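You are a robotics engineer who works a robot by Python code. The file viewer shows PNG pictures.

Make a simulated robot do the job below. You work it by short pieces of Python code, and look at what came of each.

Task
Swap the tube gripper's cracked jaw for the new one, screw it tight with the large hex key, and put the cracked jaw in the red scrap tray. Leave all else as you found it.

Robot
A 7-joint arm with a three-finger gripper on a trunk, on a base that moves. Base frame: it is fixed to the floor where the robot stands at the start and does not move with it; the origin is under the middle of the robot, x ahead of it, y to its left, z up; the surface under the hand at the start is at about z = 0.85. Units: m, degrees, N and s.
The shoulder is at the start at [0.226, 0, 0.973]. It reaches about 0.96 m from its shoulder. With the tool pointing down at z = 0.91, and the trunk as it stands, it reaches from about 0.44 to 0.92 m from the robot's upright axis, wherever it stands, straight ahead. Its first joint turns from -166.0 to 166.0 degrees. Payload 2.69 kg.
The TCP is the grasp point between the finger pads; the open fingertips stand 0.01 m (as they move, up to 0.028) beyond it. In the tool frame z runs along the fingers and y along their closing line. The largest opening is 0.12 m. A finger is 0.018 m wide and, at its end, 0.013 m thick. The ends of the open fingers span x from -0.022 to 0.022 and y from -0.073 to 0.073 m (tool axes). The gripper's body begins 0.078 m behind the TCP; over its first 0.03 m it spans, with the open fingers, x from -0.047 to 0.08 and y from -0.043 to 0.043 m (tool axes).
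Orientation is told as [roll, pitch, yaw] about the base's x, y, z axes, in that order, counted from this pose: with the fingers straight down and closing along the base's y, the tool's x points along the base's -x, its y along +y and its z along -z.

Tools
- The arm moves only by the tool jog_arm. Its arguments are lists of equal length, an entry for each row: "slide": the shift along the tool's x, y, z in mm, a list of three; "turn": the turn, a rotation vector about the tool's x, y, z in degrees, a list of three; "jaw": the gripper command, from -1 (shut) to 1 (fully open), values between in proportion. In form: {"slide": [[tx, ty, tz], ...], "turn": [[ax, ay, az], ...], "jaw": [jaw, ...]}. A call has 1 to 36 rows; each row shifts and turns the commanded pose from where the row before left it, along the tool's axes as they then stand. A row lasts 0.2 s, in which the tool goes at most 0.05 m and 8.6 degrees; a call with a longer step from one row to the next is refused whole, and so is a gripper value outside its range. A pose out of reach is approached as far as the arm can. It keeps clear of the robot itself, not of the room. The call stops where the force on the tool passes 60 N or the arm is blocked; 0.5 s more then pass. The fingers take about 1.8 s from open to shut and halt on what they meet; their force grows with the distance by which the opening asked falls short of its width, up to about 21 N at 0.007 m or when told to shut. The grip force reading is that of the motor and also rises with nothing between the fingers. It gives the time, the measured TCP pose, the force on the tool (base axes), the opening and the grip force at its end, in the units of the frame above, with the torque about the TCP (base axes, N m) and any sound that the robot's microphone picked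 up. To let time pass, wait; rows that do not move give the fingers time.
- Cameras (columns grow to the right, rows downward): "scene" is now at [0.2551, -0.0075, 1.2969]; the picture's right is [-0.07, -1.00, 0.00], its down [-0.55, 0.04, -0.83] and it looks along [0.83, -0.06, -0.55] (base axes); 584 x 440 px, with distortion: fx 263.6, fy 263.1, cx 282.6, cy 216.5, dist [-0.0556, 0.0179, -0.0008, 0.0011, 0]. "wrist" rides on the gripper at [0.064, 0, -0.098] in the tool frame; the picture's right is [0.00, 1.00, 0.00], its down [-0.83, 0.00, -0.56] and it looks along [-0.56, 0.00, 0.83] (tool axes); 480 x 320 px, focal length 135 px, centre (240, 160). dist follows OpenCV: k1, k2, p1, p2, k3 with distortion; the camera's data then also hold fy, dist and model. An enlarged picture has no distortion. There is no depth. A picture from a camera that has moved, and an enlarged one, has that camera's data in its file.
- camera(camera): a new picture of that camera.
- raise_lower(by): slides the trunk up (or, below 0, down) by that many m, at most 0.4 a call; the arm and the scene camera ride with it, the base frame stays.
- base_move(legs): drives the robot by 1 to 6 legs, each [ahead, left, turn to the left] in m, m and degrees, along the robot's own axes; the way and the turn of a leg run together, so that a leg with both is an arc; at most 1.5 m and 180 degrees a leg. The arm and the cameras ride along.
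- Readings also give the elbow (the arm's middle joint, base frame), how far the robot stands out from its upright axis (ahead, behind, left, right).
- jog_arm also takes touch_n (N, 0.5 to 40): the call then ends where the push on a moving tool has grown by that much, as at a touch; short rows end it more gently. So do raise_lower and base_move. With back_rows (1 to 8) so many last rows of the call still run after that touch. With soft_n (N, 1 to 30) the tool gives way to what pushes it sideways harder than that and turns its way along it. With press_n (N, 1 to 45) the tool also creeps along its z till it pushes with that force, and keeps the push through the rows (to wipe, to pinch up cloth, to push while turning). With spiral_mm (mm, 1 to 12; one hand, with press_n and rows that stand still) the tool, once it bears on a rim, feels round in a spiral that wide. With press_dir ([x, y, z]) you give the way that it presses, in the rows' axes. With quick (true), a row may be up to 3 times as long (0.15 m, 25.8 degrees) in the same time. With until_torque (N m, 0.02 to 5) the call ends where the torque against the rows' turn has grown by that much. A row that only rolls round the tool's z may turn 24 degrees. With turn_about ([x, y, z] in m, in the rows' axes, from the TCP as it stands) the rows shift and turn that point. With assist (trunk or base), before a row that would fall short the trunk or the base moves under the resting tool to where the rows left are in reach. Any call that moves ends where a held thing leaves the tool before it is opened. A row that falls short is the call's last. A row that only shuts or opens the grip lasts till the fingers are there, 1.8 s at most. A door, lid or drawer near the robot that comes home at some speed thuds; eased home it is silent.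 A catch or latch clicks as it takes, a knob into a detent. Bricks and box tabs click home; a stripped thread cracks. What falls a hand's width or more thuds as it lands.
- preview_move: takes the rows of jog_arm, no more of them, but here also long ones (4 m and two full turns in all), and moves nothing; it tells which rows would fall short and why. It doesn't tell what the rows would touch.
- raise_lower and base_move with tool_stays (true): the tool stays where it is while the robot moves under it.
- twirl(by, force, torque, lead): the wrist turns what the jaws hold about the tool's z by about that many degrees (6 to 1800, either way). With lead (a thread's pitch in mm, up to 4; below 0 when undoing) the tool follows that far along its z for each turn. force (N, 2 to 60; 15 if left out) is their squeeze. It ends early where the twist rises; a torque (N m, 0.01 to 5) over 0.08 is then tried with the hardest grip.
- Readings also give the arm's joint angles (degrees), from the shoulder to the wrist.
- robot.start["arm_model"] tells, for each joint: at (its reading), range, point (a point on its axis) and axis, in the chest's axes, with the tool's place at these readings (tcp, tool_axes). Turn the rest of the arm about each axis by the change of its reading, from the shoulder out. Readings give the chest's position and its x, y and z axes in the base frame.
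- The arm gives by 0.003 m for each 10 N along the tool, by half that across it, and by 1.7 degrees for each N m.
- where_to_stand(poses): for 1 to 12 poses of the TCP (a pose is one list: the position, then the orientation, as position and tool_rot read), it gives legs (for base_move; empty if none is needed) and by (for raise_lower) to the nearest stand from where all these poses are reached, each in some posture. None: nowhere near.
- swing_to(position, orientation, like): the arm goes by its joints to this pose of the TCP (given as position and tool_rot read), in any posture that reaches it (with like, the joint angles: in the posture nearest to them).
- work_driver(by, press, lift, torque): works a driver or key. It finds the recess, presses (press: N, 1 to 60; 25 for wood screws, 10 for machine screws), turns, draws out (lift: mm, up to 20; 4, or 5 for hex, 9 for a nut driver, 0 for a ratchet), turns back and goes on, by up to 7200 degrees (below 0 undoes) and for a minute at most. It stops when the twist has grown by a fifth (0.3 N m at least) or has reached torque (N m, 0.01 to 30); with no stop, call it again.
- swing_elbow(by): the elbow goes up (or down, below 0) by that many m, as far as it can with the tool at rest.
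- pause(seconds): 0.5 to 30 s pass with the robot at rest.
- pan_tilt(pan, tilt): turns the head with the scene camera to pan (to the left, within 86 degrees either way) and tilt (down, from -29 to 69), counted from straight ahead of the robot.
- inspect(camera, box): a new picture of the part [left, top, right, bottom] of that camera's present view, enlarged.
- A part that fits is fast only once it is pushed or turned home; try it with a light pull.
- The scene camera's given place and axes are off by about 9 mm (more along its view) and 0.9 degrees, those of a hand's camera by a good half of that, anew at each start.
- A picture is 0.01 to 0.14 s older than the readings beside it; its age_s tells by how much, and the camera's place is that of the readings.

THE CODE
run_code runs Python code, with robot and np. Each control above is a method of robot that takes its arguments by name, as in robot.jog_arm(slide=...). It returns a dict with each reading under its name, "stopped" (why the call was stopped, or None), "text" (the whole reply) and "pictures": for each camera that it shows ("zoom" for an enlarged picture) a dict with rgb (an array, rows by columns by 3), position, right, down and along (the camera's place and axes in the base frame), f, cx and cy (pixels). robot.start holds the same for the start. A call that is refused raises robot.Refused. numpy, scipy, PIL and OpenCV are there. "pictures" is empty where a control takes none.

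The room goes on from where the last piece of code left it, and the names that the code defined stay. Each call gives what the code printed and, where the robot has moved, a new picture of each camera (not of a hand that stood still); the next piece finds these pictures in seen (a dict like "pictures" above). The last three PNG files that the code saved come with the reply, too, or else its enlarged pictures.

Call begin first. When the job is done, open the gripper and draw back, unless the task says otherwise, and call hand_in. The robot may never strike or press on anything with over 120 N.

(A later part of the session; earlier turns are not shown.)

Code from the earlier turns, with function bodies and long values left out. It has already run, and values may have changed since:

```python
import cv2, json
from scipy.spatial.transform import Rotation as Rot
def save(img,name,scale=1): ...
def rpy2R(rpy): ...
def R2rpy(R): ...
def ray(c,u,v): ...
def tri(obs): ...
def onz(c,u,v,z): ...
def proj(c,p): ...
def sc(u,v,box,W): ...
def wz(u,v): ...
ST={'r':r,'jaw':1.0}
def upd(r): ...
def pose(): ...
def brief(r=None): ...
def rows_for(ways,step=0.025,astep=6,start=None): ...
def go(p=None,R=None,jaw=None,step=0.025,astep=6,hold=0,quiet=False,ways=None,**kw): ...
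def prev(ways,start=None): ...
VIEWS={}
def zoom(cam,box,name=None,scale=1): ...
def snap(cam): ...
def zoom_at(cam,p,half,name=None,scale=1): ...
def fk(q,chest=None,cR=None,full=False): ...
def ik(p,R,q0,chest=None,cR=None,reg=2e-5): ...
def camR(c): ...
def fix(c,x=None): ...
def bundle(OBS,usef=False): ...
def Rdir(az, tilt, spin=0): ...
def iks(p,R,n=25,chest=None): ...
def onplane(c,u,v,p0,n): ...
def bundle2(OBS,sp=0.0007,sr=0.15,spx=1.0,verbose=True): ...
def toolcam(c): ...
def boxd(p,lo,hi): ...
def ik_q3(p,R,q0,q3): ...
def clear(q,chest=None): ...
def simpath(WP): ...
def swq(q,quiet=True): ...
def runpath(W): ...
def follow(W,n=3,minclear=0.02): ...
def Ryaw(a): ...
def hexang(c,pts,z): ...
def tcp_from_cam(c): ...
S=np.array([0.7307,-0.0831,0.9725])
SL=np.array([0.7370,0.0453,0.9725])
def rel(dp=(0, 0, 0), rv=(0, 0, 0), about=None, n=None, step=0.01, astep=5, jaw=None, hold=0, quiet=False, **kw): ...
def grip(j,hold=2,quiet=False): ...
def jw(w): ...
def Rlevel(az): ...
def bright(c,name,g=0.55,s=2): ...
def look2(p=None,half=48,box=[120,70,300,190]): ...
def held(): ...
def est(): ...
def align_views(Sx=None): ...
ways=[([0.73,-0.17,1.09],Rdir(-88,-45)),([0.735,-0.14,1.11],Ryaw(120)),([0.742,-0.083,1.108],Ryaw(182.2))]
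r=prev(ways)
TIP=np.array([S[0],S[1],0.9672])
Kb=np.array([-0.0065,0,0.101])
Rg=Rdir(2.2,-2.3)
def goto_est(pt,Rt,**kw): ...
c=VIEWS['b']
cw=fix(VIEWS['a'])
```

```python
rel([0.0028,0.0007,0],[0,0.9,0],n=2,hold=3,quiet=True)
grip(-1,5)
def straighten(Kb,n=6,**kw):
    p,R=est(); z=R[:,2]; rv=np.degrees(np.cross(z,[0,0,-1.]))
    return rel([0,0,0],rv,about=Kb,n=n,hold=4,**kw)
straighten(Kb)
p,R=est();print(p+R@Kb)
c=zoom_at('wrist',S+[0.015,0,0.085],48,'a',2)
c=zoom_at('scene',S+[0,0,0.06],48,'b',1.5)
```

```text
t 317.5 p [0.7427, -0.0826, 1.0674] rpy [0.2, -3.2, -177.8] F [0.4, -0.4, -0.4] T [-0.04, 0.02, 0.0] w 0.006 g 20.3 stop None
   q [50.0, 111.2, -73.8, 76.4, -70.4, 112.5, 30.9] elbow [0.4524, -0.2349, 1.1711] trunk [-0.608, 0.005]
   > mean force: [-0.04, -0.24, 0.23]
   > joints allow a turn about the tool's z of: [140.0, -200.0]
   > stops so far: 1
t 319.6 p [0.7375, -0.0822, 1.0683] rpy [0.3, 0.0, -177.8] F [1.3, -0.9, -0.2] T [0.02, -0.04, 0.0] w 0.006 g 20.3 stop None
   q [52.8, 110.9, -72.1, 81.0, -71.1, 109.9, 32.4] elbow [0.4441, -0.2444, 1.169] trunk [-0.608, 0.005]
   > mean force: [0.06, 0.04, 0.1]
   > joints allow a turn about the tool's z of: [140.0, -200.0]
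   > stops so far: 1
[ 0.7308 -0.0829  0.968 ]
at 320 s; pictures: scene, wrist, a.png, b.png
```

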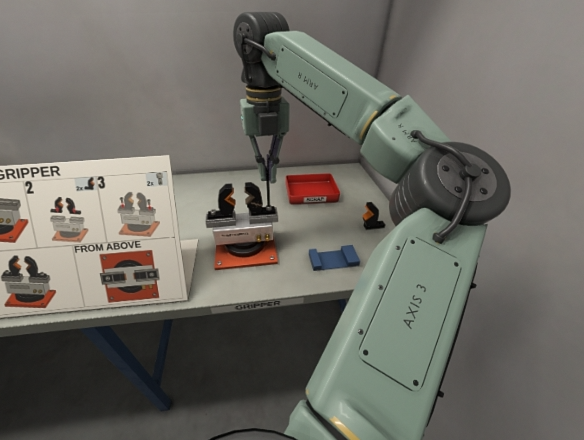

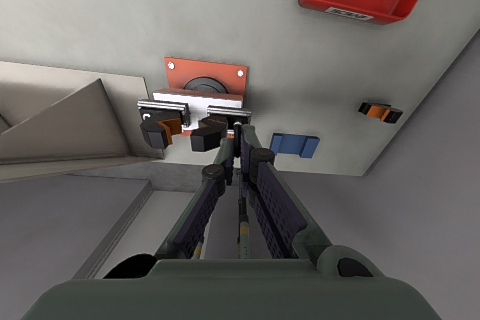

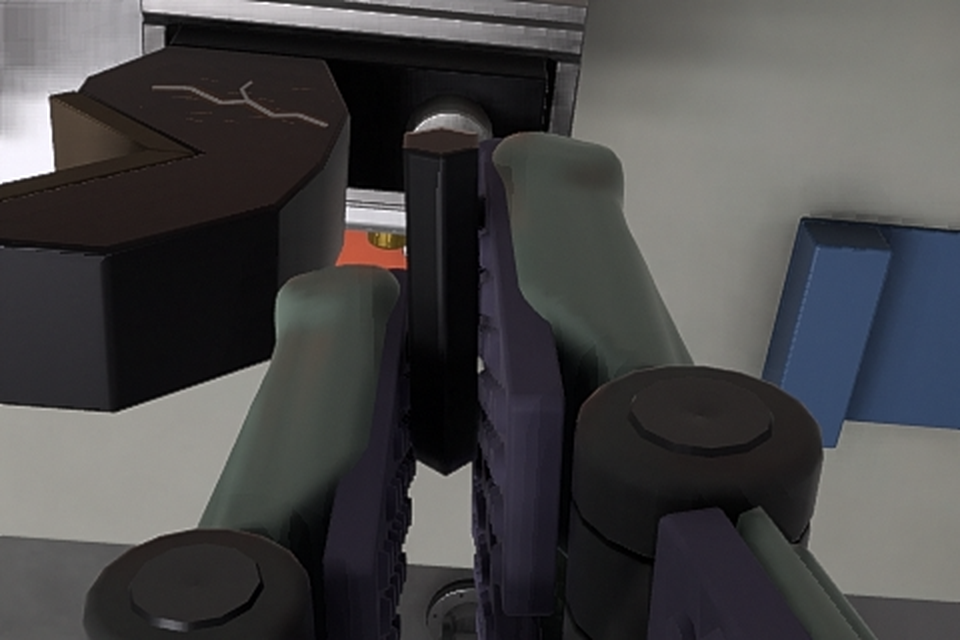

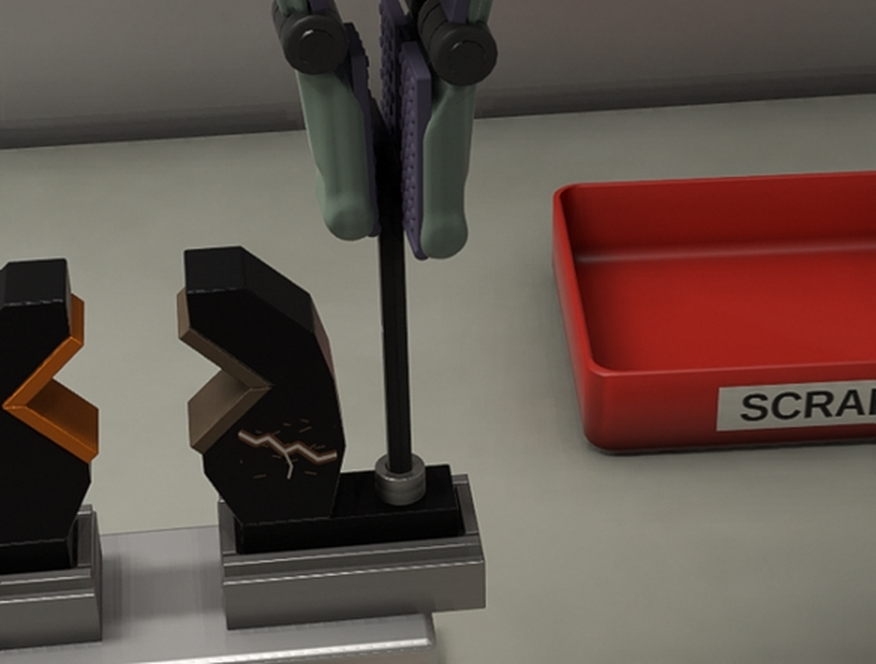

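```python
def line(r=None):
    r=r or ST['r']; mf=[l for l in r['text'].split('\n') if l.startswith('mean force')]
    print('yaw',r['tool_rot'][2],'z',r['position'][2],'Tz',r['torque'][2],'T',r['torque'][:2],mf[0][12:] if mf else r['wrist_force'],'w',r['gripper_width'],'g',r['grasp_force'],r['stopped'] or '',[l for l in r['text'].split('\n') if l.startswith('heard')])
rel([0,0,-0.0012],n=2,hold=3,quiet=True);line()
for i in range(10):
    r=rel([0,0,0],[0,0,2],about=Kb,n=1,hold=3,quiet=True);line()
    if r['gripper_width']>0.009 or r['stopped']: break
c=zoom_at('wrist',S+[0.015,0,0.085],48,'a',2)
```

```text
yaw -177.8 z 1.0683 Tz 0.01 T [-0.02, -0.03] [-0.01, -0.2, 2.72] w 0.006 g 20.5  []
yaw -175.7 z 1.0683 Tz 0.01 T [0.03, -0.02] [-0.06, 0.25, 2.53] w 0.006 g 20.0  []
yaw -173.7 z 1.0683 Tz -0.01 T [0.05, -0.04] [0.39, 0.29, 2.58] w 0.006 g 20.3  []
yaw -172.0 z 1.0683 Tz -0.08 T [0.05, -0.08] [-0.15, 0.49, 2.53] w 0.006 g 20.7  []
yaw -170.1 z 1.0678 Tz -0.12 T [0.06, -0.05] [-0.44, 0.74, 2.03] w 0.006 g 20.2  []
yaw -167.9 z 1.0674 Tz -0.15 T [0.16, 0.06] [-2.13, 0.58, 2.44] w 0.006 g 20.4  []
yaw -166.2 z 1.0682 Tz -0.05 T [0.1, 0.02] [-1.26, 0.68, 2.25] w 0.006 g 21.0  []
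yaw -164.1 z 1.0682 Tz -0.14 T [0.04, -0.01] [-0.11, 0.79, 2.6] w 0.006 g 20.6  []
yaw -161.9 z 1.0682 Tz -0.1 T [0.06, -0.02] [0.29, 0.56, 2.98] w 0.006 g 20.5  []
yaw -160.0 z 1.0686 Tz -0.09 T [0.05, 0.08] [-1.19, 0.08, 3.14] w 0.006 g 19.9  []
yaw -158.0 z 1.0686 Tz -0.06 T [0.08, -0.06] [-0.15, 0.35, 3.2] w 0.006 g 20.6  []
at 330 s; pictures: scene, wrist, a.png
```

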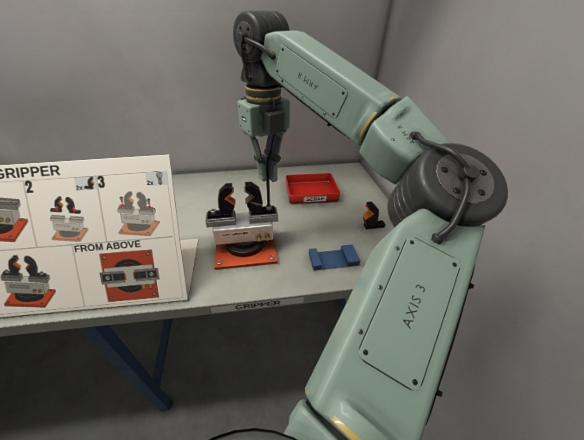

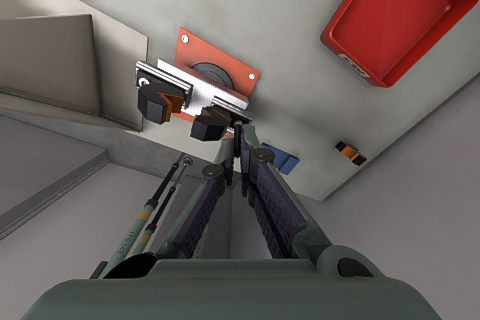

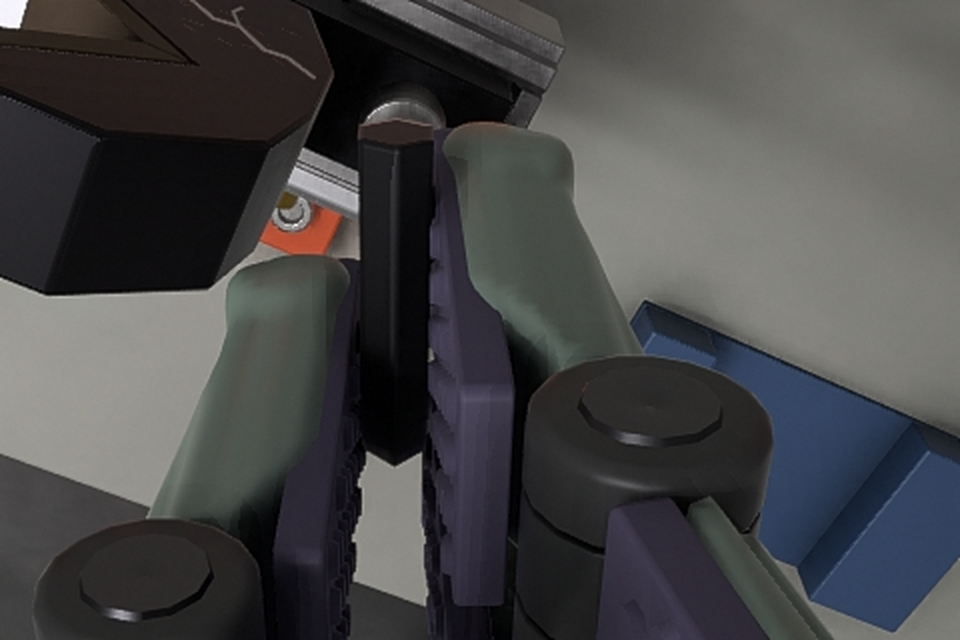

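```python
PITCH=0.00125
def head_view(name=None):
    d=zoom_at('scene',S+[0,0,0.004],24); return d['rgb']
h0=head_view()
for i in range(4):
    r=rel([0,0,PITCH*40/360],[0,0,40],about=Kb,n=8,hold=3,quiet=True,until_torque=0.5);line()
    if r['gripper_width']>0.009 or r['stopped']: break
brief();p,R=est();print(p+R@Kb)
save(np.hstack([h0,head_view()]),'a.png')
```

```text
yaw -117.7 z 1.0679 Tz -0.04 T [-0.02, -0.05] [-0.25, -1.0, 2.81] w 0.006 g 20.5  []
yaw -77.7 z 1.0672 Tz -0.03 T [-0.02, -0.05] [1.29, -0.34, 3.49] w 0.006 g 20.4  []
yaw -37.5 z 1.0668 Tz -0.03 T [-0.08, -0.18] [1.83, -0.52, 5.71] w 0.006 g 20.7  []
yaw 2.1 z 1.0686 Tz -0.02 T [0.02, -0.17] [1.5, -0.2, 3.33] w 0.006 g 20.9  []
t 339.1 p [0.7235, -0.0828, 1.0686] rpy [0.1, -0.5, 2.1] F [1.8, 0.4, 3.9] T [0.02, -0.17, -0.02] w 0.006 g 20.9 stop None
   q [54.5, 108.8, -68.9, 84.4, -72.1, 111.3, -145.4] elbow [0.4381, -0.2564, 1.1595] trunk [-0.608, 0.005]
   > mean force: [1.5, -0.2, 3.33]
   > joints allow a turn about the tool's z of: [320.0, -20.0]
   > stops so far: 1
[ 0.7309 -0.0832  0.9679]
at 339 s; pictures: scene, wrist, a.png
```

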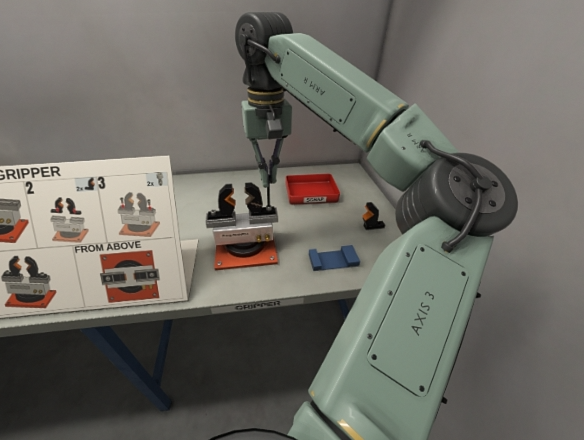

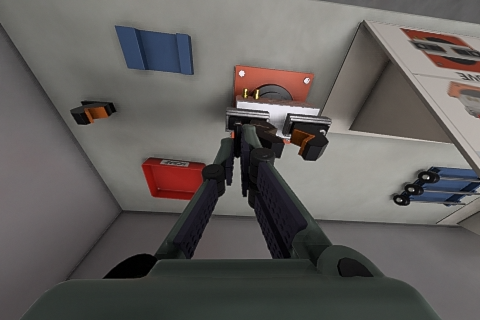

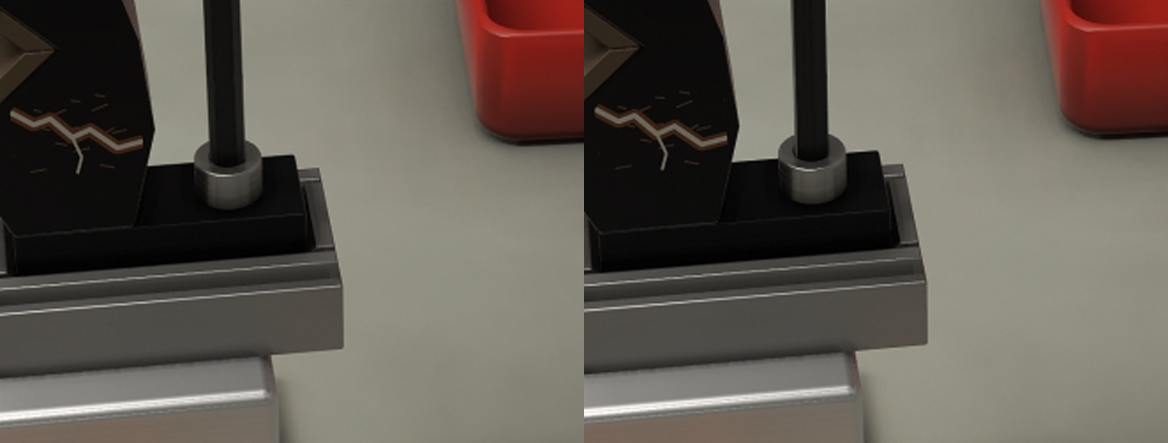

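```python
def tj(rows,about=None,**kw):
    # rows: (dx,dy,dz mm, rz deg) in tool axes
    if about is not None: kw['turn_about']=[float(a) for a in about]
    for i in range(0,len(rows),36):
        rr=rows[i:i+36]
        r=upd(robot.jog_arm(slide=[[float(v) for v in a[:3]] for a in rr],turn=[[0,0,float(a[3])] for a in rr],jaw=[ST['jaw']]*len(rr),**kw))
        if r['stopped'] or 'out of reach' in r['text']: break
    return r
Z=[(0,0,0,0)]
def mforce(r=None):
    r=r or ST['r']; mf=[l for l in r['text'].split('\n') if l.startswith('mean force')]
    return np.array(json.loads(mf[0][12:])) if mf else np.array(r['wrist_force'])
r=tj([(0,0,-2,0)]*4+Z*2);line()
r=tj([(0,0,0,304/20)]*20+Z*4,about=Kb);brief();p,R=est();print(p+R@Kb)
h0=head_view()
r=tj([(0,0,0.5,0)]*15+Z*4,touch_n=6);line();p,R=est();print(p+R@Kb)
save(np.hstack([h0,head_view()]),'a.png')
```

```text
yaw 2.1 z 1.0749 Tz 0.01 T [0.01, 0.03] [-0.23, 0.07, -0.31] w 0.006 g 20.7  []
t 345.3 p [0.7276, -0.0902, 1.075] rpy [0.0, -0.2, 58.4] F [-1.2, -0.2, -0.2] T [0.0, 0.02, 0.01] w 0.006 g 19.5 stop None
   q [57.0, 119.2, -79.3, 82.0, -61.7, 103.0, 152.6] elbow [0.4121, -0.2427, 1.2115] trunk [-0.608, 0.005]
   > mean force: [-0.19, -0.28, -0.04]
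   > joints allow a turn about the tool's z of: [20.0, -330.0]
   > stops so far: 1
[ 0.7312 -0.0844  0.975 ]
yaw 58.5 z 1.0742 Tz -0.03 T [-0.02, 0.01] [0.6, 0.4, 0.1] w 0.006 g 20.3 stopped in row 10: the force on the tool changed by as much as was asked; the commanded pose now lies on the row's line, as far along as the tool got []
[ 0.7302 -0.0838  0.9733]
at 348 s; pictures: scene, wrist, a.png
```

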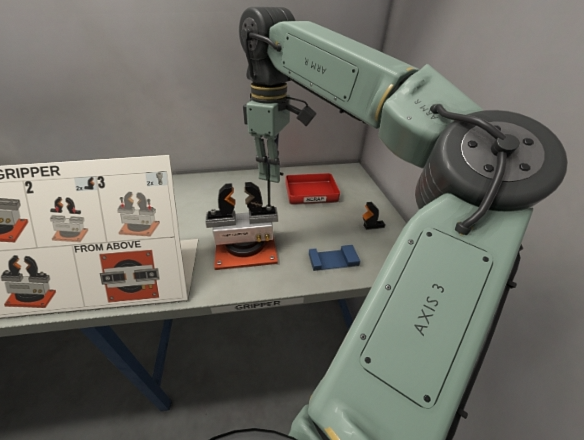

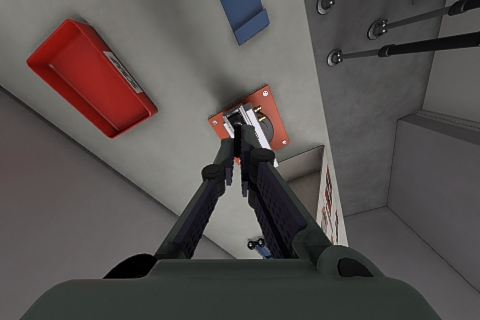

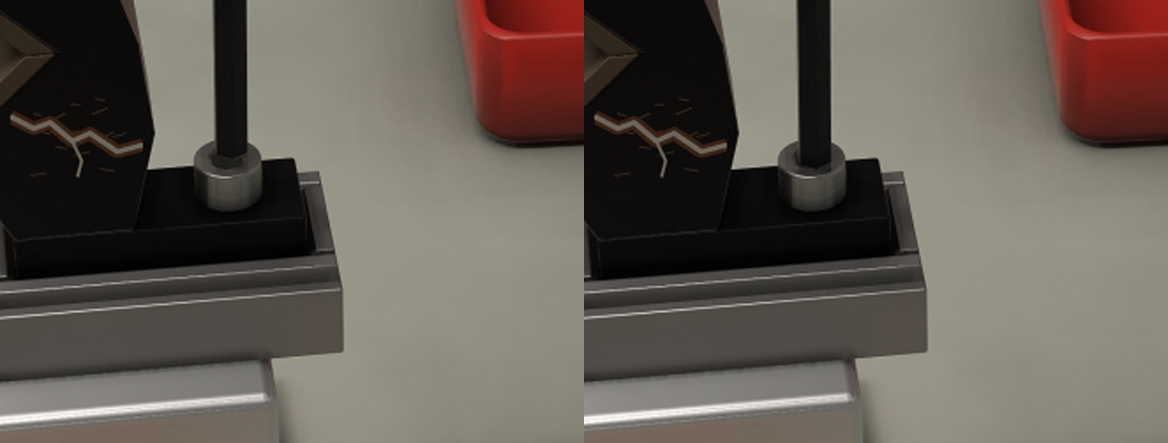

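```python
rel([0,0.0006,0.0005],n=1,hold=2,quiet=True)
r=tj(Z*10,press_n=6,spiral_mm=2);brief();p,R=est();print(p+R@Kb)
save(head_view(),'a.png')
```

```text
t 366.2 p [0.7255, -0.0913, 1.0663] rpy [-0.3, -1.0, 57.4] F [1.6, -0.5, 7.4] T [0.03, -0.17, -0.01] w 0.006 g 20.2 stop None
   q [58.4, 119.6, -80.3, 84.0, -60.7, 100.5, 153.7] elbow [0.4088, -0.2454, 1.2147] trunk [-0.608, 0.005]
   > mean force: [0.56, -0.18, 5.54]
   > joints allow a turn about the tool's z of: [20.0, -330.0]
   > the tool went since the first touch: [-0.0017, -0.0015, -0.0011]
   > stops so far: 1
[ 0.7303 -0.0845  0.9666]
at 366 s; pictures: scene, wrist, a.png
```

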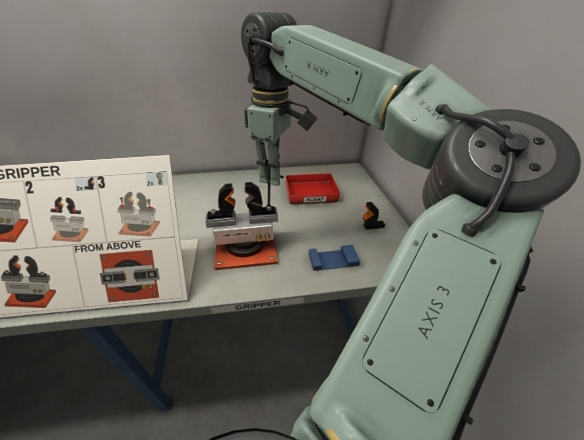

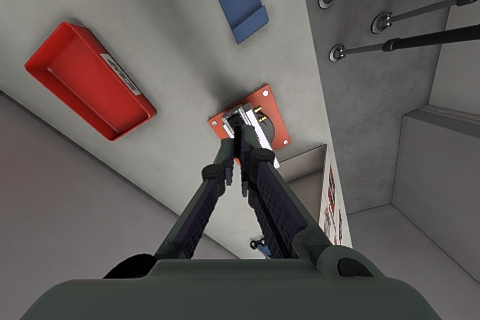

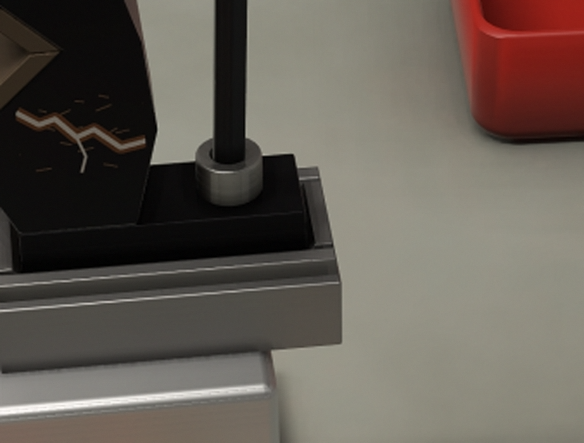

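```python
OFFS=[(0,0)]+[(0.6*np.cos(a),0.6*np.sin(a)) for a in np.radians([90,270,0,180,45,135,225,315])]+[(1.2*np.cos(a),1.2*np.sin(a)) for a in np.radians(np.arange(90,450,30))]
def seat(Kb,gap=2.5,offs=OFFS,verbose=True):
    # tip hovers about `gap` mm over the rim; probe until it drops in. Returns offset or None
    cur=np.zeros(2)
    for k,o in enumerate(offs):
        d=(np.array(o)-cur)/1000; cur=np.array(o)
        if k: rel([d[0],d[1],0],n=1,hold=2,quiet=True)
        z0=est()[0][2]
        n=int(np.ceil((gap+3.0)/0.5))
        r=tj([(0,0,0.5,0)]*n+Z*3,touch_n=3.5)
        f=mforce(r)[2]
        if not r['stopped'] and f<1.8:
            if verbose: print('  seated at try',k,np.round(o,1))
            return np.array(o)
        if not r['stopped']: tj([(0,0,-(n*0.5)/2,0)]*2+Z)
        else: tj([(0,0,-1.5,0)]+Z*2); gap=1.5
    return None
def settle(f=2.5,maxd=4):
    # ease down until the push is about f newtons
    t=0
    for i in range(8):
        r=tj(Z*4); F=mforce(r)[2]
        if abs(F-f)<1.0 : break
        d=float(np.clip((f-F)/3.3,-1.5,1.0)); 
        if t+d>maxd: break
        t+=d; tj([(0,0,d,0)])
    return t,F
p,R=est(); yaw=R2rpy(R)[2]; Rt=Ryaw(yaw)
goto_est(np.r_[S[:2],0.9677]-Rt@Kb,Rt,n=3,hold=4,quiet=True);line();p,R=est();print(p+R@Kb,R2rpy(R))
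print(settle())
def stroke(ang,Kb,n=25,**kw):
    # ang>0: anticlockwise from above (undo)
    return tj([(0,0,-PITCH*1000*ang/360/n,-ang/n)]*n+Z*4,about=Kb,**kw)
for i in range(3):
    r=stroke(304/3,Kb,n=10,until_torque=0.4);line()
    if r['stopped']: break
p,R=est();print(p+R@Kb,R2rpy(R))
save(head_view(),'a.png')
```

```text
yaw 58.1 z 1.0686 Tz -0.03 T [-0.13, -0.1] [1.15, -1.53, 5.02] w 0.006 g 20.5  []
[ 0.7298 -0.0842  0.9673] [-0.4056  0.5704 58.1265]
(-0.7090909090909091, np.float64(2.55))
yaw 159.4 z 1.0678 Tz 0.01 T [-0.05, -0.1] [1.82, -0.46, 2.87] w 0.006 g 20.5  []
yaw -98.9 z 1.068 Tz -0.02 T [-0.18, -0.08] [1.18, -2.05, 4.84] w 0.006 g 20.6  []
yaw 2.4 z 1.0698 Tz -0.03 T [-0.1, -0.11] [1.8, -1.0, 5.85] w 0.006 g 20.4  []
[ 0.7288 -0.0825  0.9687] [-0.6428  0.2402  2.4607]
at 379 s; pictures: scene, wrist, a.png
```

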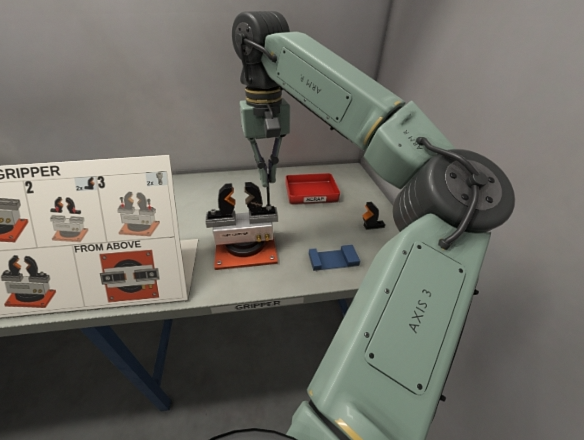

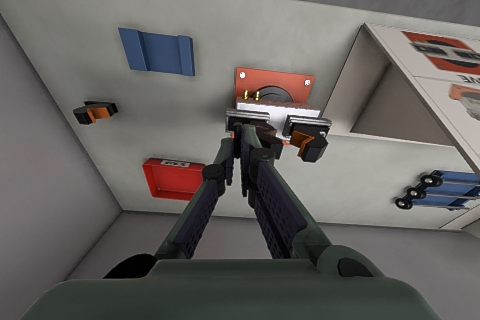

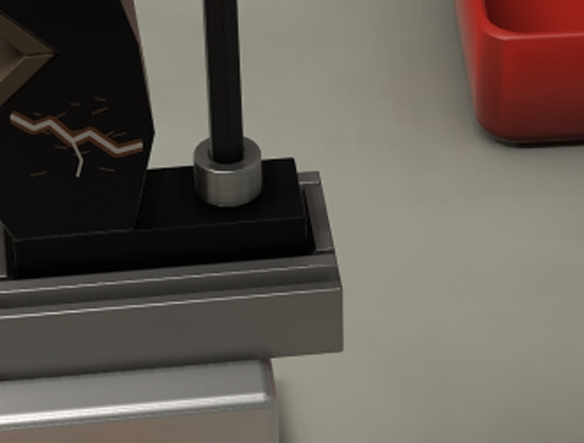

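```python
def est_avg(n=3):
    ps=[];Rs=[]
    for i in range(n):
        tj([(0,0,-0.3,0),(0,0,0.3,0)]+Z*2); p,R=est(); ps.append(p);Rs.append(R)
    return np.mean(ps,0),Rot.from_matrix(Rs).mean().as_matrix()
def trueup(Kb,tipxy,yaw=None,n=3,ztip=None):
    p,R=est_avg(n); yw=R2rpy(R)[2] if yaw is None else yaw
    rv=Rot.from_matrix(Ryaw(yw)@R.T).as_rotvec(degrees=True); tip=p+R@Kb
    d=np.r_[np.array(tipxy)[:2]-tip[:2],0 if ztip is None else ztip-tip[2]]
    print('  trueup tip',tip,'d',(d*1000).round(1),'rv',rv.round(2))
    rel(d,rv,about=Kb,step=0.003,astep=2,hold=3,quiet=True)
TURN=484
def cycle(ang=304):
    global TURN
    r=tj([(0,0,-2.2,0)]*4+Z*2)
    r=tj([(0,0,0,ang/20)]*20+Z*2,about=Kb)
    trueup(Kb,S+[0,0.0002,0])
    o=seat(Kb,gap=3.0)
    if o is None: print('no seat');return False
    tj([(0,0,0.7,0)]*3); t,F=settle()
    p,R=est(); print('  seated tip',p+R@Kb,'F',F)
    r=stroke(ang,Kb,n=26,until_torque=0.4);line(); TURN+=300
    return not r['stopped'] and 0.004<r['gripper_width']<0.008
for i in range(2):
    if not cycle(): break
save(head_view(),'a.png')
```

```text
trueup tip [ 0.7288 -0.0831  0.9752] d [1.9 0.2 0. ] rv [ 0.17 -0.63  0.  ]
no seat
at 458 s; pictures: scene, wrist, a.png
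```

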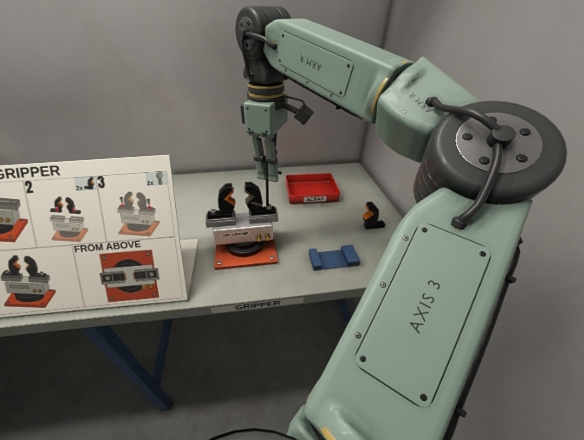

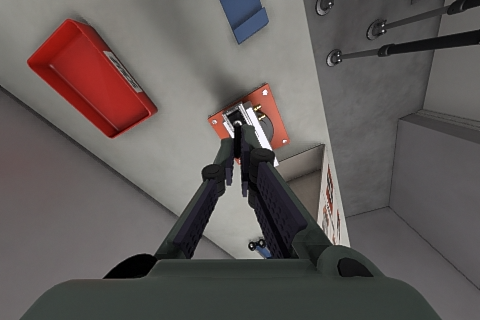

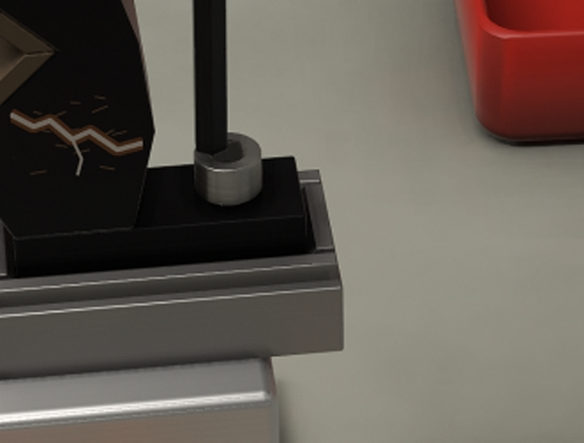

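```python
brief();p,R=est_avg();print(p+R@Kb,R2rpy(R))
c=zoom('wrist',[196,108,292,172],'a',2)
c=toolcam(VIEWS['a']);print([proj(c,Kb+v)*2 for v in ([0.0335,0,-0.0932],[0,0,-0.0932],[0,0,0])])
c=zoom_at('scene',S+[0,0,0.06],48,'b',1.5)
```

```text
t 457.6 p [0.728, -0.0859, 1.0743] rpy [0.0, 0.4, 58.1] F [0.3, -0.3, -0.4] T [0.01, 0.02, -0.01] w 0.006 g 20.4 stop None
   q [56.6, 120.7, -81.1, 81.9, -60.4, 102.0, 152.6] elbow [0.4115, -0.2366, 1.2175] trunk [-0.608, 0.005]
   > mean force: [0.4, -0.25, 0.08]
   > joints allow a turn about the tool's z of: [20.0, -330.0]
   > stops so far: 1
[ 0.7315 -0.0827  0.9744] [ 0.0253  0.363  58.0688]
[array([409.3099, 187.2326]), array([410.6085, 533.6571]), array([417.8143, 179.056 ])]
at 460 s; pictures: scene, wrist, a.png, b.png
```

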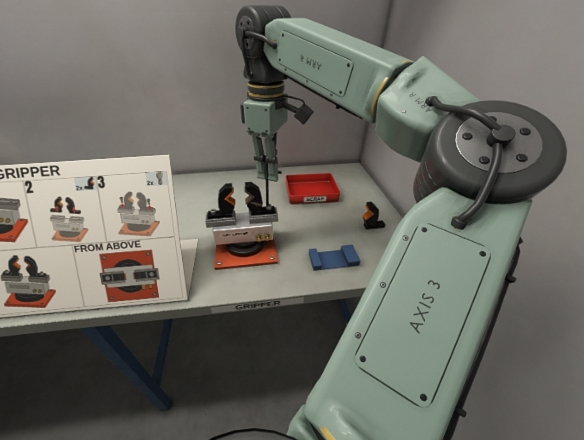

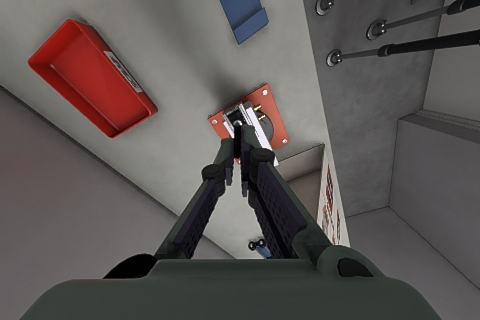

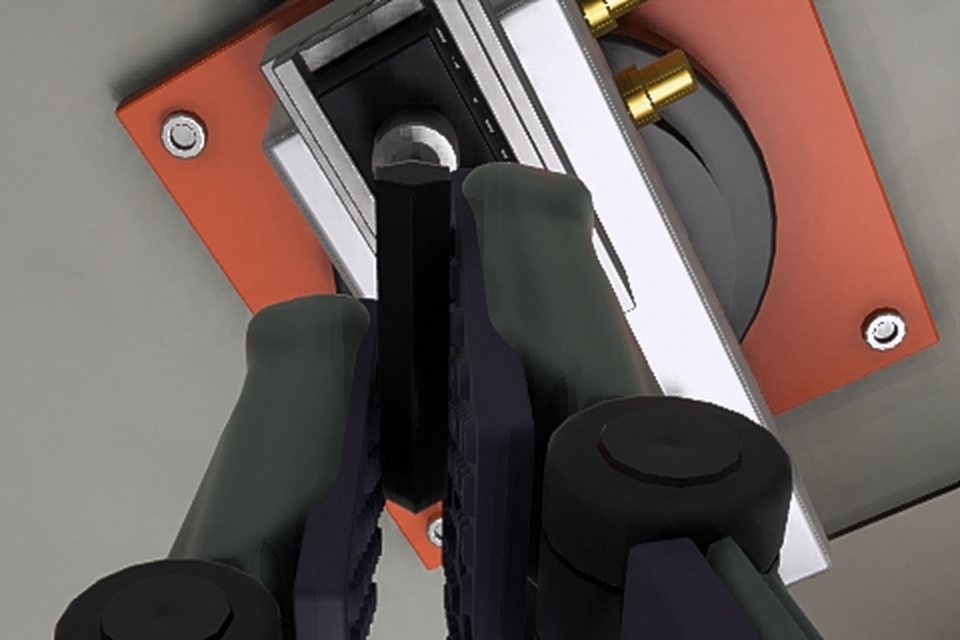

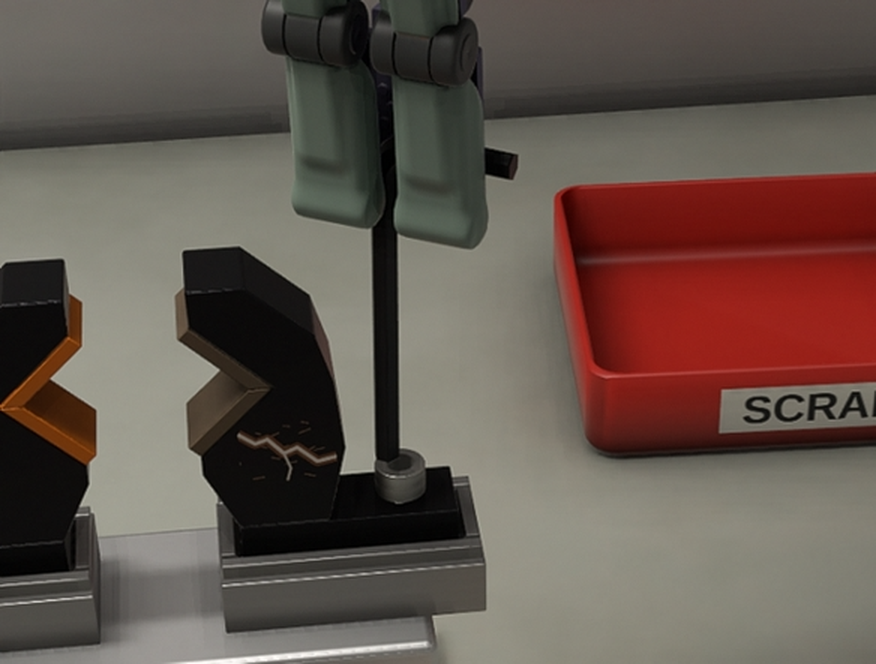

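```python
HBOX=None
def key_meas(dbg=False):
    global HBOX
    if HBOX is None:
        c=snap('scene');u,v=proj(c,S+[0,0,0.015]);HBOX=[round(u)-24,round(v)-18,round(u)+24,round(v)+18]
    c=zoom('scene',HBOX); g=c['rgb'].astype(float).mean(2); VIEWS['km']=c
    return c,g
c,g=key_meas(); save(c['rgb'],'a.png',1.5); print(HBOX,g.shape,c['f'],c['cx'],c['cy'],proj(c,S),proj(c,S+[0,0,0.02]),proj(c,S+[0,0.001,0]),proj(c,S+[0.001,0,0]))
print(g[60,150:300:4].round()); print(g[225,170:290:3].round())
```

```text
[250, 189, 298, 225] (443, 584) 3205.9 396.7 337.1 [291.0344 289.4849] [288.8942 205.4117] [285.9208 290.0301] [290.2651 286.4151]
[140. 142. 141. 143. 142. 141. 142. 143. 142. 142. 143.  24.  15.  14.  16.  13.  20.  19.  18. 123. 143. 143. 141. 142. 141. 139. 139. 139. 139. 139. 138.
 139. 139. 138. 139. 139. 138. 137.]
[13. 14. 12. 12.  9.  9.  9.  8. 30. 19. 20. 26. 38. 68. 76. 72. 76. 78. 78. 79. 78. 75. 74. 71. 73. 71. 70. 60. 62. 61. 56.  9.  9.  9.  9.  9. 11. 12. 13.
 13.]
at 460 s; pictures: a.png
```

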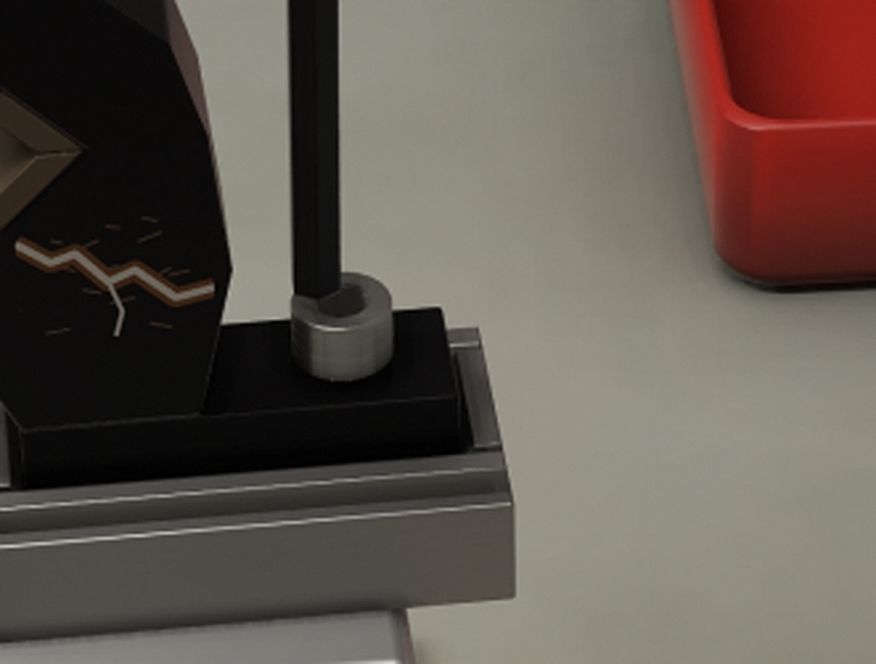

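```python
def key_off(vt=190,u0=228.0,v0=200.7):
    c,g=key_meas(); vs=[];us=[]
    for v in range(8,int(vt)-45,4):
        row=g[v-1:v+2].mean(0); lo=168; seg=row[lo:290]; bg=np.percentile(seg,85); d=np.where(seg<0.55*bg)[0]
        if len(d)<24 or len(d)>42 or d[-1]-d[0]>42 or d[0]==0: continue
        w=np.clip((bg*0.9-seg[d[0]-3:d[-1]+4])/(bg*0.5),0,1) if d[0]>=3 else None
        if w is None: continue
        us.append(lo+d[0]-3+0.5+(w*np.arange(len(w))).sum()/w.sum()); vs.append(v+0.5)
    k,b=np.polyfit(vs,us,1)
    dy=-((k*vt+b)-(u0+0.0255*(vt-v0)))/5.11; lean=np.degrees(-(k-0.0255)*4.2/5.11)
    return dy,lean,len(vs)
tj([(0,0,-3,0)]+Z*2)
M=[]
for i in range(4):
    if i: tj([(0,0,0,-90/8)]*8+Z*4,about=Kb)
    p,R=est(); m=key_off(178); M.append((R[1,0],R[1,1],m[0],m[1],R2rpy(R)[2])); print(np.round(m,2),p+R@Kb,R2rpy(R).round(1))
M=np.array(M); sol=np.linalg.lstsq(np.c_[np.ones(4),M[:,:2]],M[:,2:4],rcond=None)[0]; print(sol)
```

```text
[ 3.15  0.56 32.  ] [ 0.7312 -0.0809  0.9767] [ 0.   0.3 58.1]
[ 2.7   0.04 32.  ] [ 0.7312 -0.0812  0.9768] [ -0.    0.1 148.2]
[ 0.37 -2.19 32.  ] [ 0.7312 -0.0819  0.9772] [   0.1    0.  -121.8]
[ 1.25 -1.59 32.  ] [ 0.7316 -0.0819  0.9774] [ -0.1  -0.2 -32. ]
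[[ 1.8722 -0.7922]
 [-1.5617 -1.5981]
 [ 0.117   0.0324]]
at 469 s; pictures: scene, wrist, 532_zoom.png, 535_zoom.png, 538_zoom.png
```

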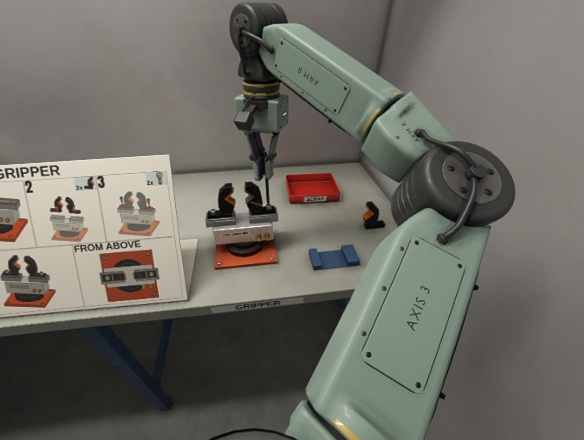

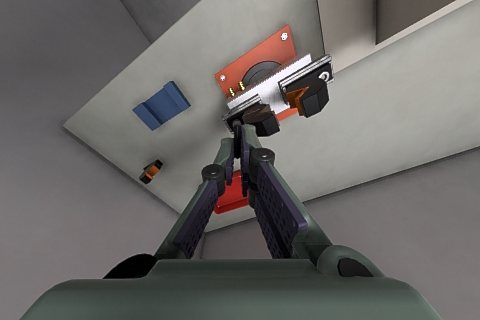

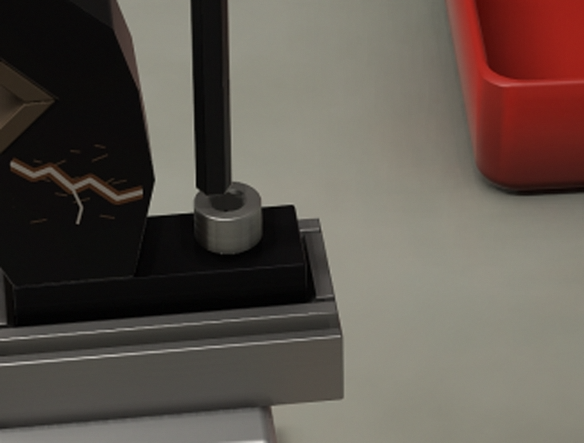

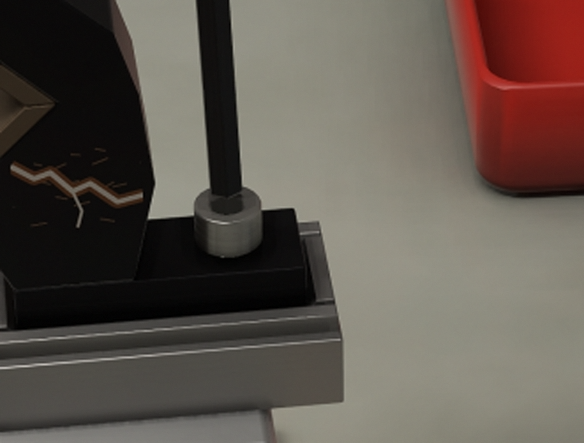

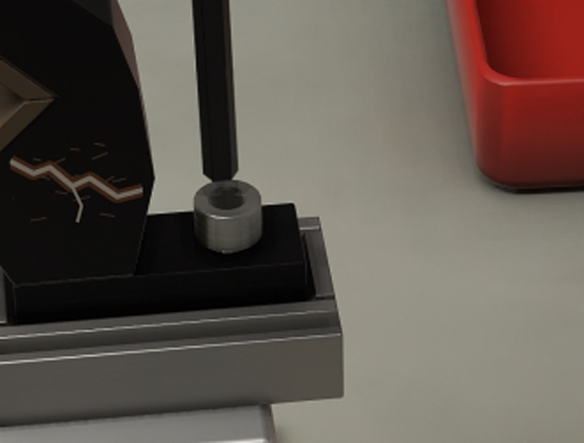

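```python
def key_meas(dbg=False):
    r=robot.inspect(camera='scene',box=HBOX); c=r['pictures']['zoom']; VIEWS['km']=c
    return c,c['rgb'].astype(float).mean(2)
KR=Rot.from_euler('y',-1.6,degrees=True).as_matrix()   # key frame in tool axes
def tj(rows,about=None,**kw):
    if about is not None: kw['turn_about']=[float(a) for a in about]
    for i in range(0,len(rows),36):
        rr=rows[i:i+36]
        r=upd(robot.jog_arm(slide=[(KR@np.array(a[:3],float)).tolist() for a in rr],turn=[(KR[:,2]*a[3]).tolist() for a in rr],jaw=[ST['jaw']]*len(rr),**kw))
        if r['stopped'] or 'out of reach' in r['text']: break
    return r
e=np.array([-0.00156,0.00012,0]); Kb=Kb+e; p,R=pose()
rv=np.degrees(np.cross(R@KR[:,2],R[:,2])); print(rv)
rel(np.array([-0.0006,-0.00187,0])-R@e,rv,about=Kb,n=3,hold=3,quiet=True)
for i in range(4):
    if i: tj([(0,0,0,90/8)]*8+Z*4,about=Kb)
    p,R=est(); print(np.round(key_off(178),2),p+R@Kb,R2rpy(R@KR).round(1))
save(VIEWS['km']['rgb'],'a.png')
```

```text
[ 0.8454  1.3582 -0.0028]
[-0.11 -0.83 32.  ] [ 0.7305 -0.0833  0.9764] [ -0.2  -0.2 -31.9]
[ 0.23 -0.88 32.  ] [ 0.7305 -0.0833  0.9757] [  -0.    -0.2 -121.7]
[ 0.31 -0.56 32.  ] [ 0.731  -0.0826  0.9768] [ -0.   0. 148.]
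[-0.53 -0.54 32.  ] [ 0.7299 -0.0836  0.977 ] [-0.1  0.1 58.1]
at 477 s; pictures: scene, wrist, a.png
```

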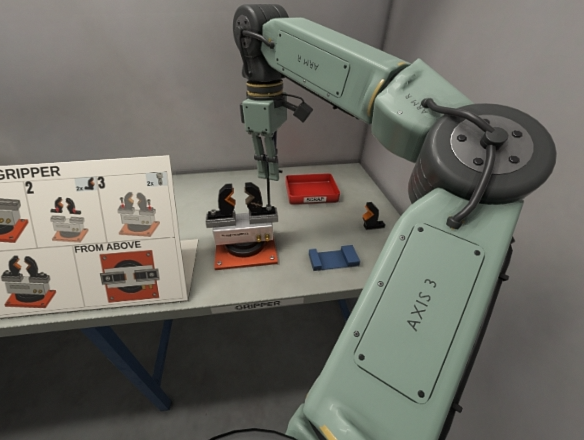

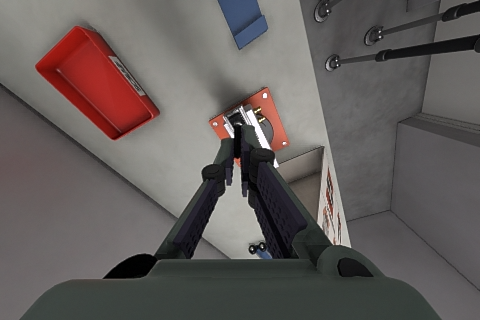

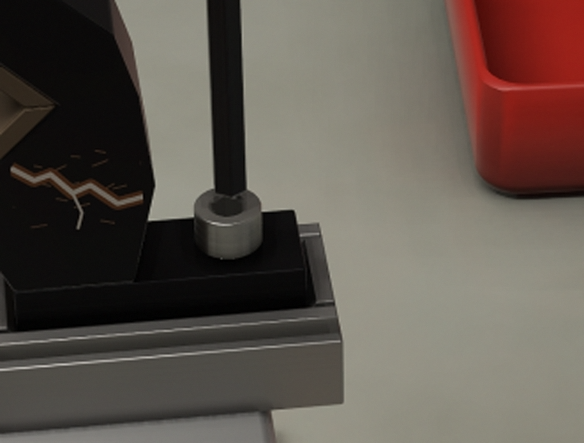

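```python
def fix_y(vt,tol=0.2,it=3):
    for i in range(it):
        dy,lean,n=key_off(vt)
        if abs(dy)<tol or abs(dy)>5: break
        rel([0,-dy/1000*0.9,0],n=1,hold=3,quiet=True)
    return dy
def seat(vt,gap,xs=(0,0.6,-0.6,1.2,-1.2,1.8,-1.8)):
    cur=0
    for k,o in enumerate(xs):
        if k: rel([(o-cur)/1000,0,0],n=1,hold=3,quiet=True)
        cur=o; dy=fix_y(vt)
        n=int(np.ceil((gap+3.0)/0.5))
        r=tj([(0,0,0.5,0)]*n+Z*3,touch_n=3.5); f=mforce(r)[2]
        if not r['stopped'] and f<1.8: return k,o,round(dy,2)
        if not r['stopped']: tj([(0,0,-(n*0.5)/2,0)]*2+Z)
        else: tj([(0,0,-1.5,0)]+Z*2); gap=1.8
    rel([-cur/1000,0,0],n=1,hold=3,quiet=True)
    return None
def headz(): return 0.9725+TURN/360*PITCH
def vtip(): return 200.7-(headz()-0.9742)*4200-8
def work(ang=304,gap=None):
    global TURN
    p,R=est(); gap=float(np.clip(((p+R@Kb)[2]-headz())*1000,1.5,6))
    o=seat(vtip(),gap)
    if o is None: print('no seat');return False
    tj([(0,0,0.6,0)]*2); t,F=settle(2.0)
    p,R=est(); tip=p+R@Kb
    r=stroke(ang,Kb,n=26,until_torque=0.4); TURN+=ang-4
    print('seat',o,'tip',tip,'F',F,'end F',mforce(),'T',r['torque'],'turn',TURN,'headz',round(headz(),4),r['stopped'],[l for l in r['text'].split('\n') if l.startswith('heard')])
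    return not r['stopped'] and 0.004<r['gripper_width']<0.008
def back(ang=304):
    r=tj([(0,0,-2.2,0)]*4+Z*2)
    r=tj([(0,0,0,ang/20)]*20+Z*3,about=Kb)
TURN=480
ims=[]
for i in range(2):
    if i: back()
    ok=work(); ims.append(key_meas()[0]['rgb'][60:330,100:400])
    if not ok: break
save(np.hstack(ims),'a.png')
```

```text
seat (0, 0, np.float64(0.48)) tip [ 0.732  -0.0841  0.9678] F 2.2 end F [1.92 0.53 5.28] T [-0.01, -0.15, -0.01] turn 780 headz 0.9752 None []
seat (1, 0.6, np.float64(0.41)) tip [ 0.7312 -0.0842  0.9688] F 2.39 end F [2.1  0.17 5.32] T [0.04, -0.16, 0.0] turn 1080 headz 0.9763 None []
at 525 s; pictures: scene, wrist, a.png
```

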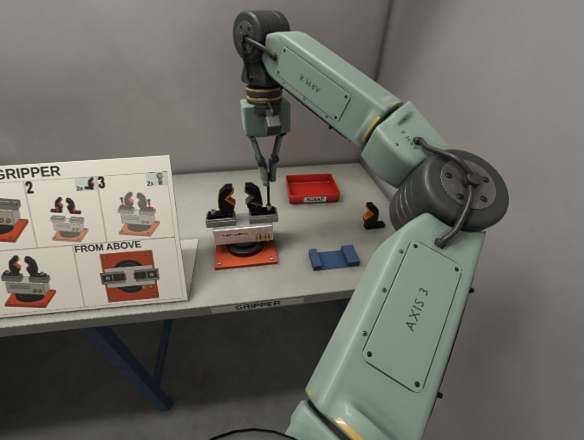

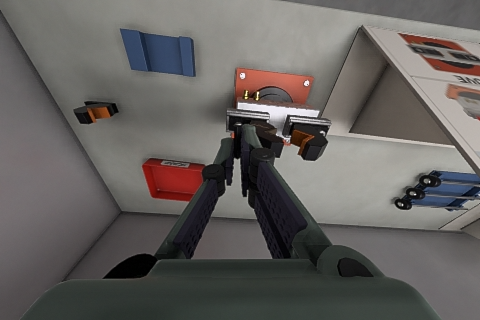

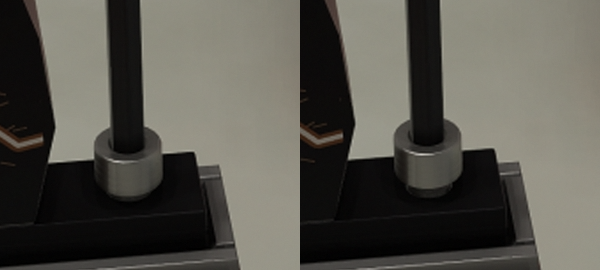

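```python
ims=[]
for i in range(3):
    back()
    ok=work(); ims.append(key_meas()[0]['rgb'][60:330,100:400])
    if not ok: break
save(np.hstack(ims),'a.png',1.3)
```

```text
seat (0, 0, np.float64(-0.36)) tip [ 0.7303 -0.0831  0.9695] F 2.07 end F [ 1.4  -0.17  5.19] T [0.03, -0.19, -0.02] turn 1380 headz 0.9773 None []
seat (0, 0, np.float64(-0.24)) tip [ 0.7306 -0.0824  0.9699] F 2.19 end F [ 1.11 -0.32  3.53] T [0.0, -0.07, 0.01] turn 1680 headz 0.9783 None []
seat (1, 0.6, np.float64(0.17)) tip [ 0.7302 -0.0839  0.9708] F 2.33 end F [0.57 0.09 2.75] T [0.02, -0.09, 0.01] turn 1980 headz 0.9794 None []
at 597 s; pictures: scene, wrist, a.png
```

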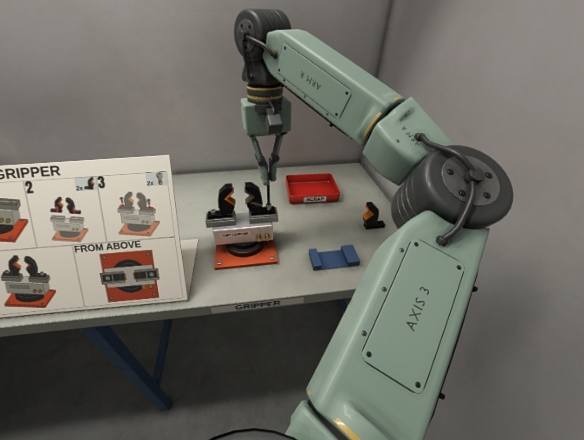

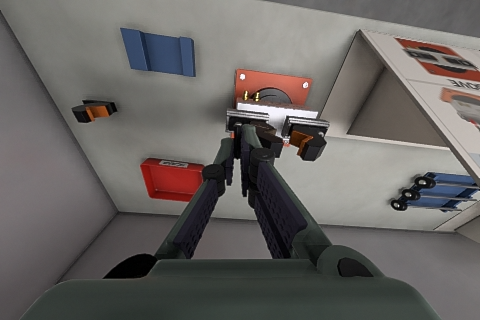

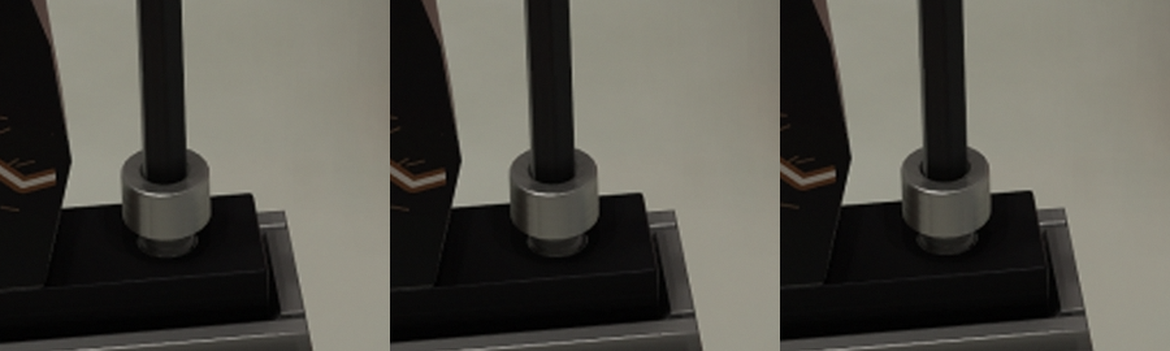

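```python
r=tj([(0,0,-2,0)]*8+Z*2);line()
im0=key_meas()[0]['rgb']
def key_to(tip,yaw,**kw):
    Rt=Ryaw(yaw)@KR.T; return go(np.array(tip)-Rt@Kb,Rt,**kw)
p,R=est();zt=(p+R@Kb)[2];print(zt)
key_to([0.685,-0.083,0.985],-60,step=0.01,quiet=True)
key_to([0.668,-0.02,0.985],-130,step=0.01,quiet=True)
key_to([0.665,0.045,0.982],-180,step=0.01,hold=3)
c=zoom_at('wrist',SL,30,'tl',2)
save(im0,'a.png')
```

```text
yaw 3.1 z 1.0879 Tz 0.02 T [-0.02, 0.0] [0.04, -0.28, -0.13] w 0.006 g 20.5  []
0.9863664700638355
t 606.7 p [0.6714, 0.0456, 1.0812] rpy [-0.1, 1.9, 179.8] F [-0.5, 1.0, -0.2] T [0.01, 0.03, -0.02] w 0.006 g 20.8 stop None
   q [49.7, 117.0, -69.5, 96.3, -61.4, 104.1, 55.4] elbow [0.4456, -0.2187, 1.2086] trunk [-0.609, 0.004]
   > mean force: [0.33, 0.09, -0.62]
   > joints allow a turn about the tool's z of: [120.0, -230.0]
   > stops so far: 1
at 607 s; pictures: scene, wrist, tl.png, a.png
```

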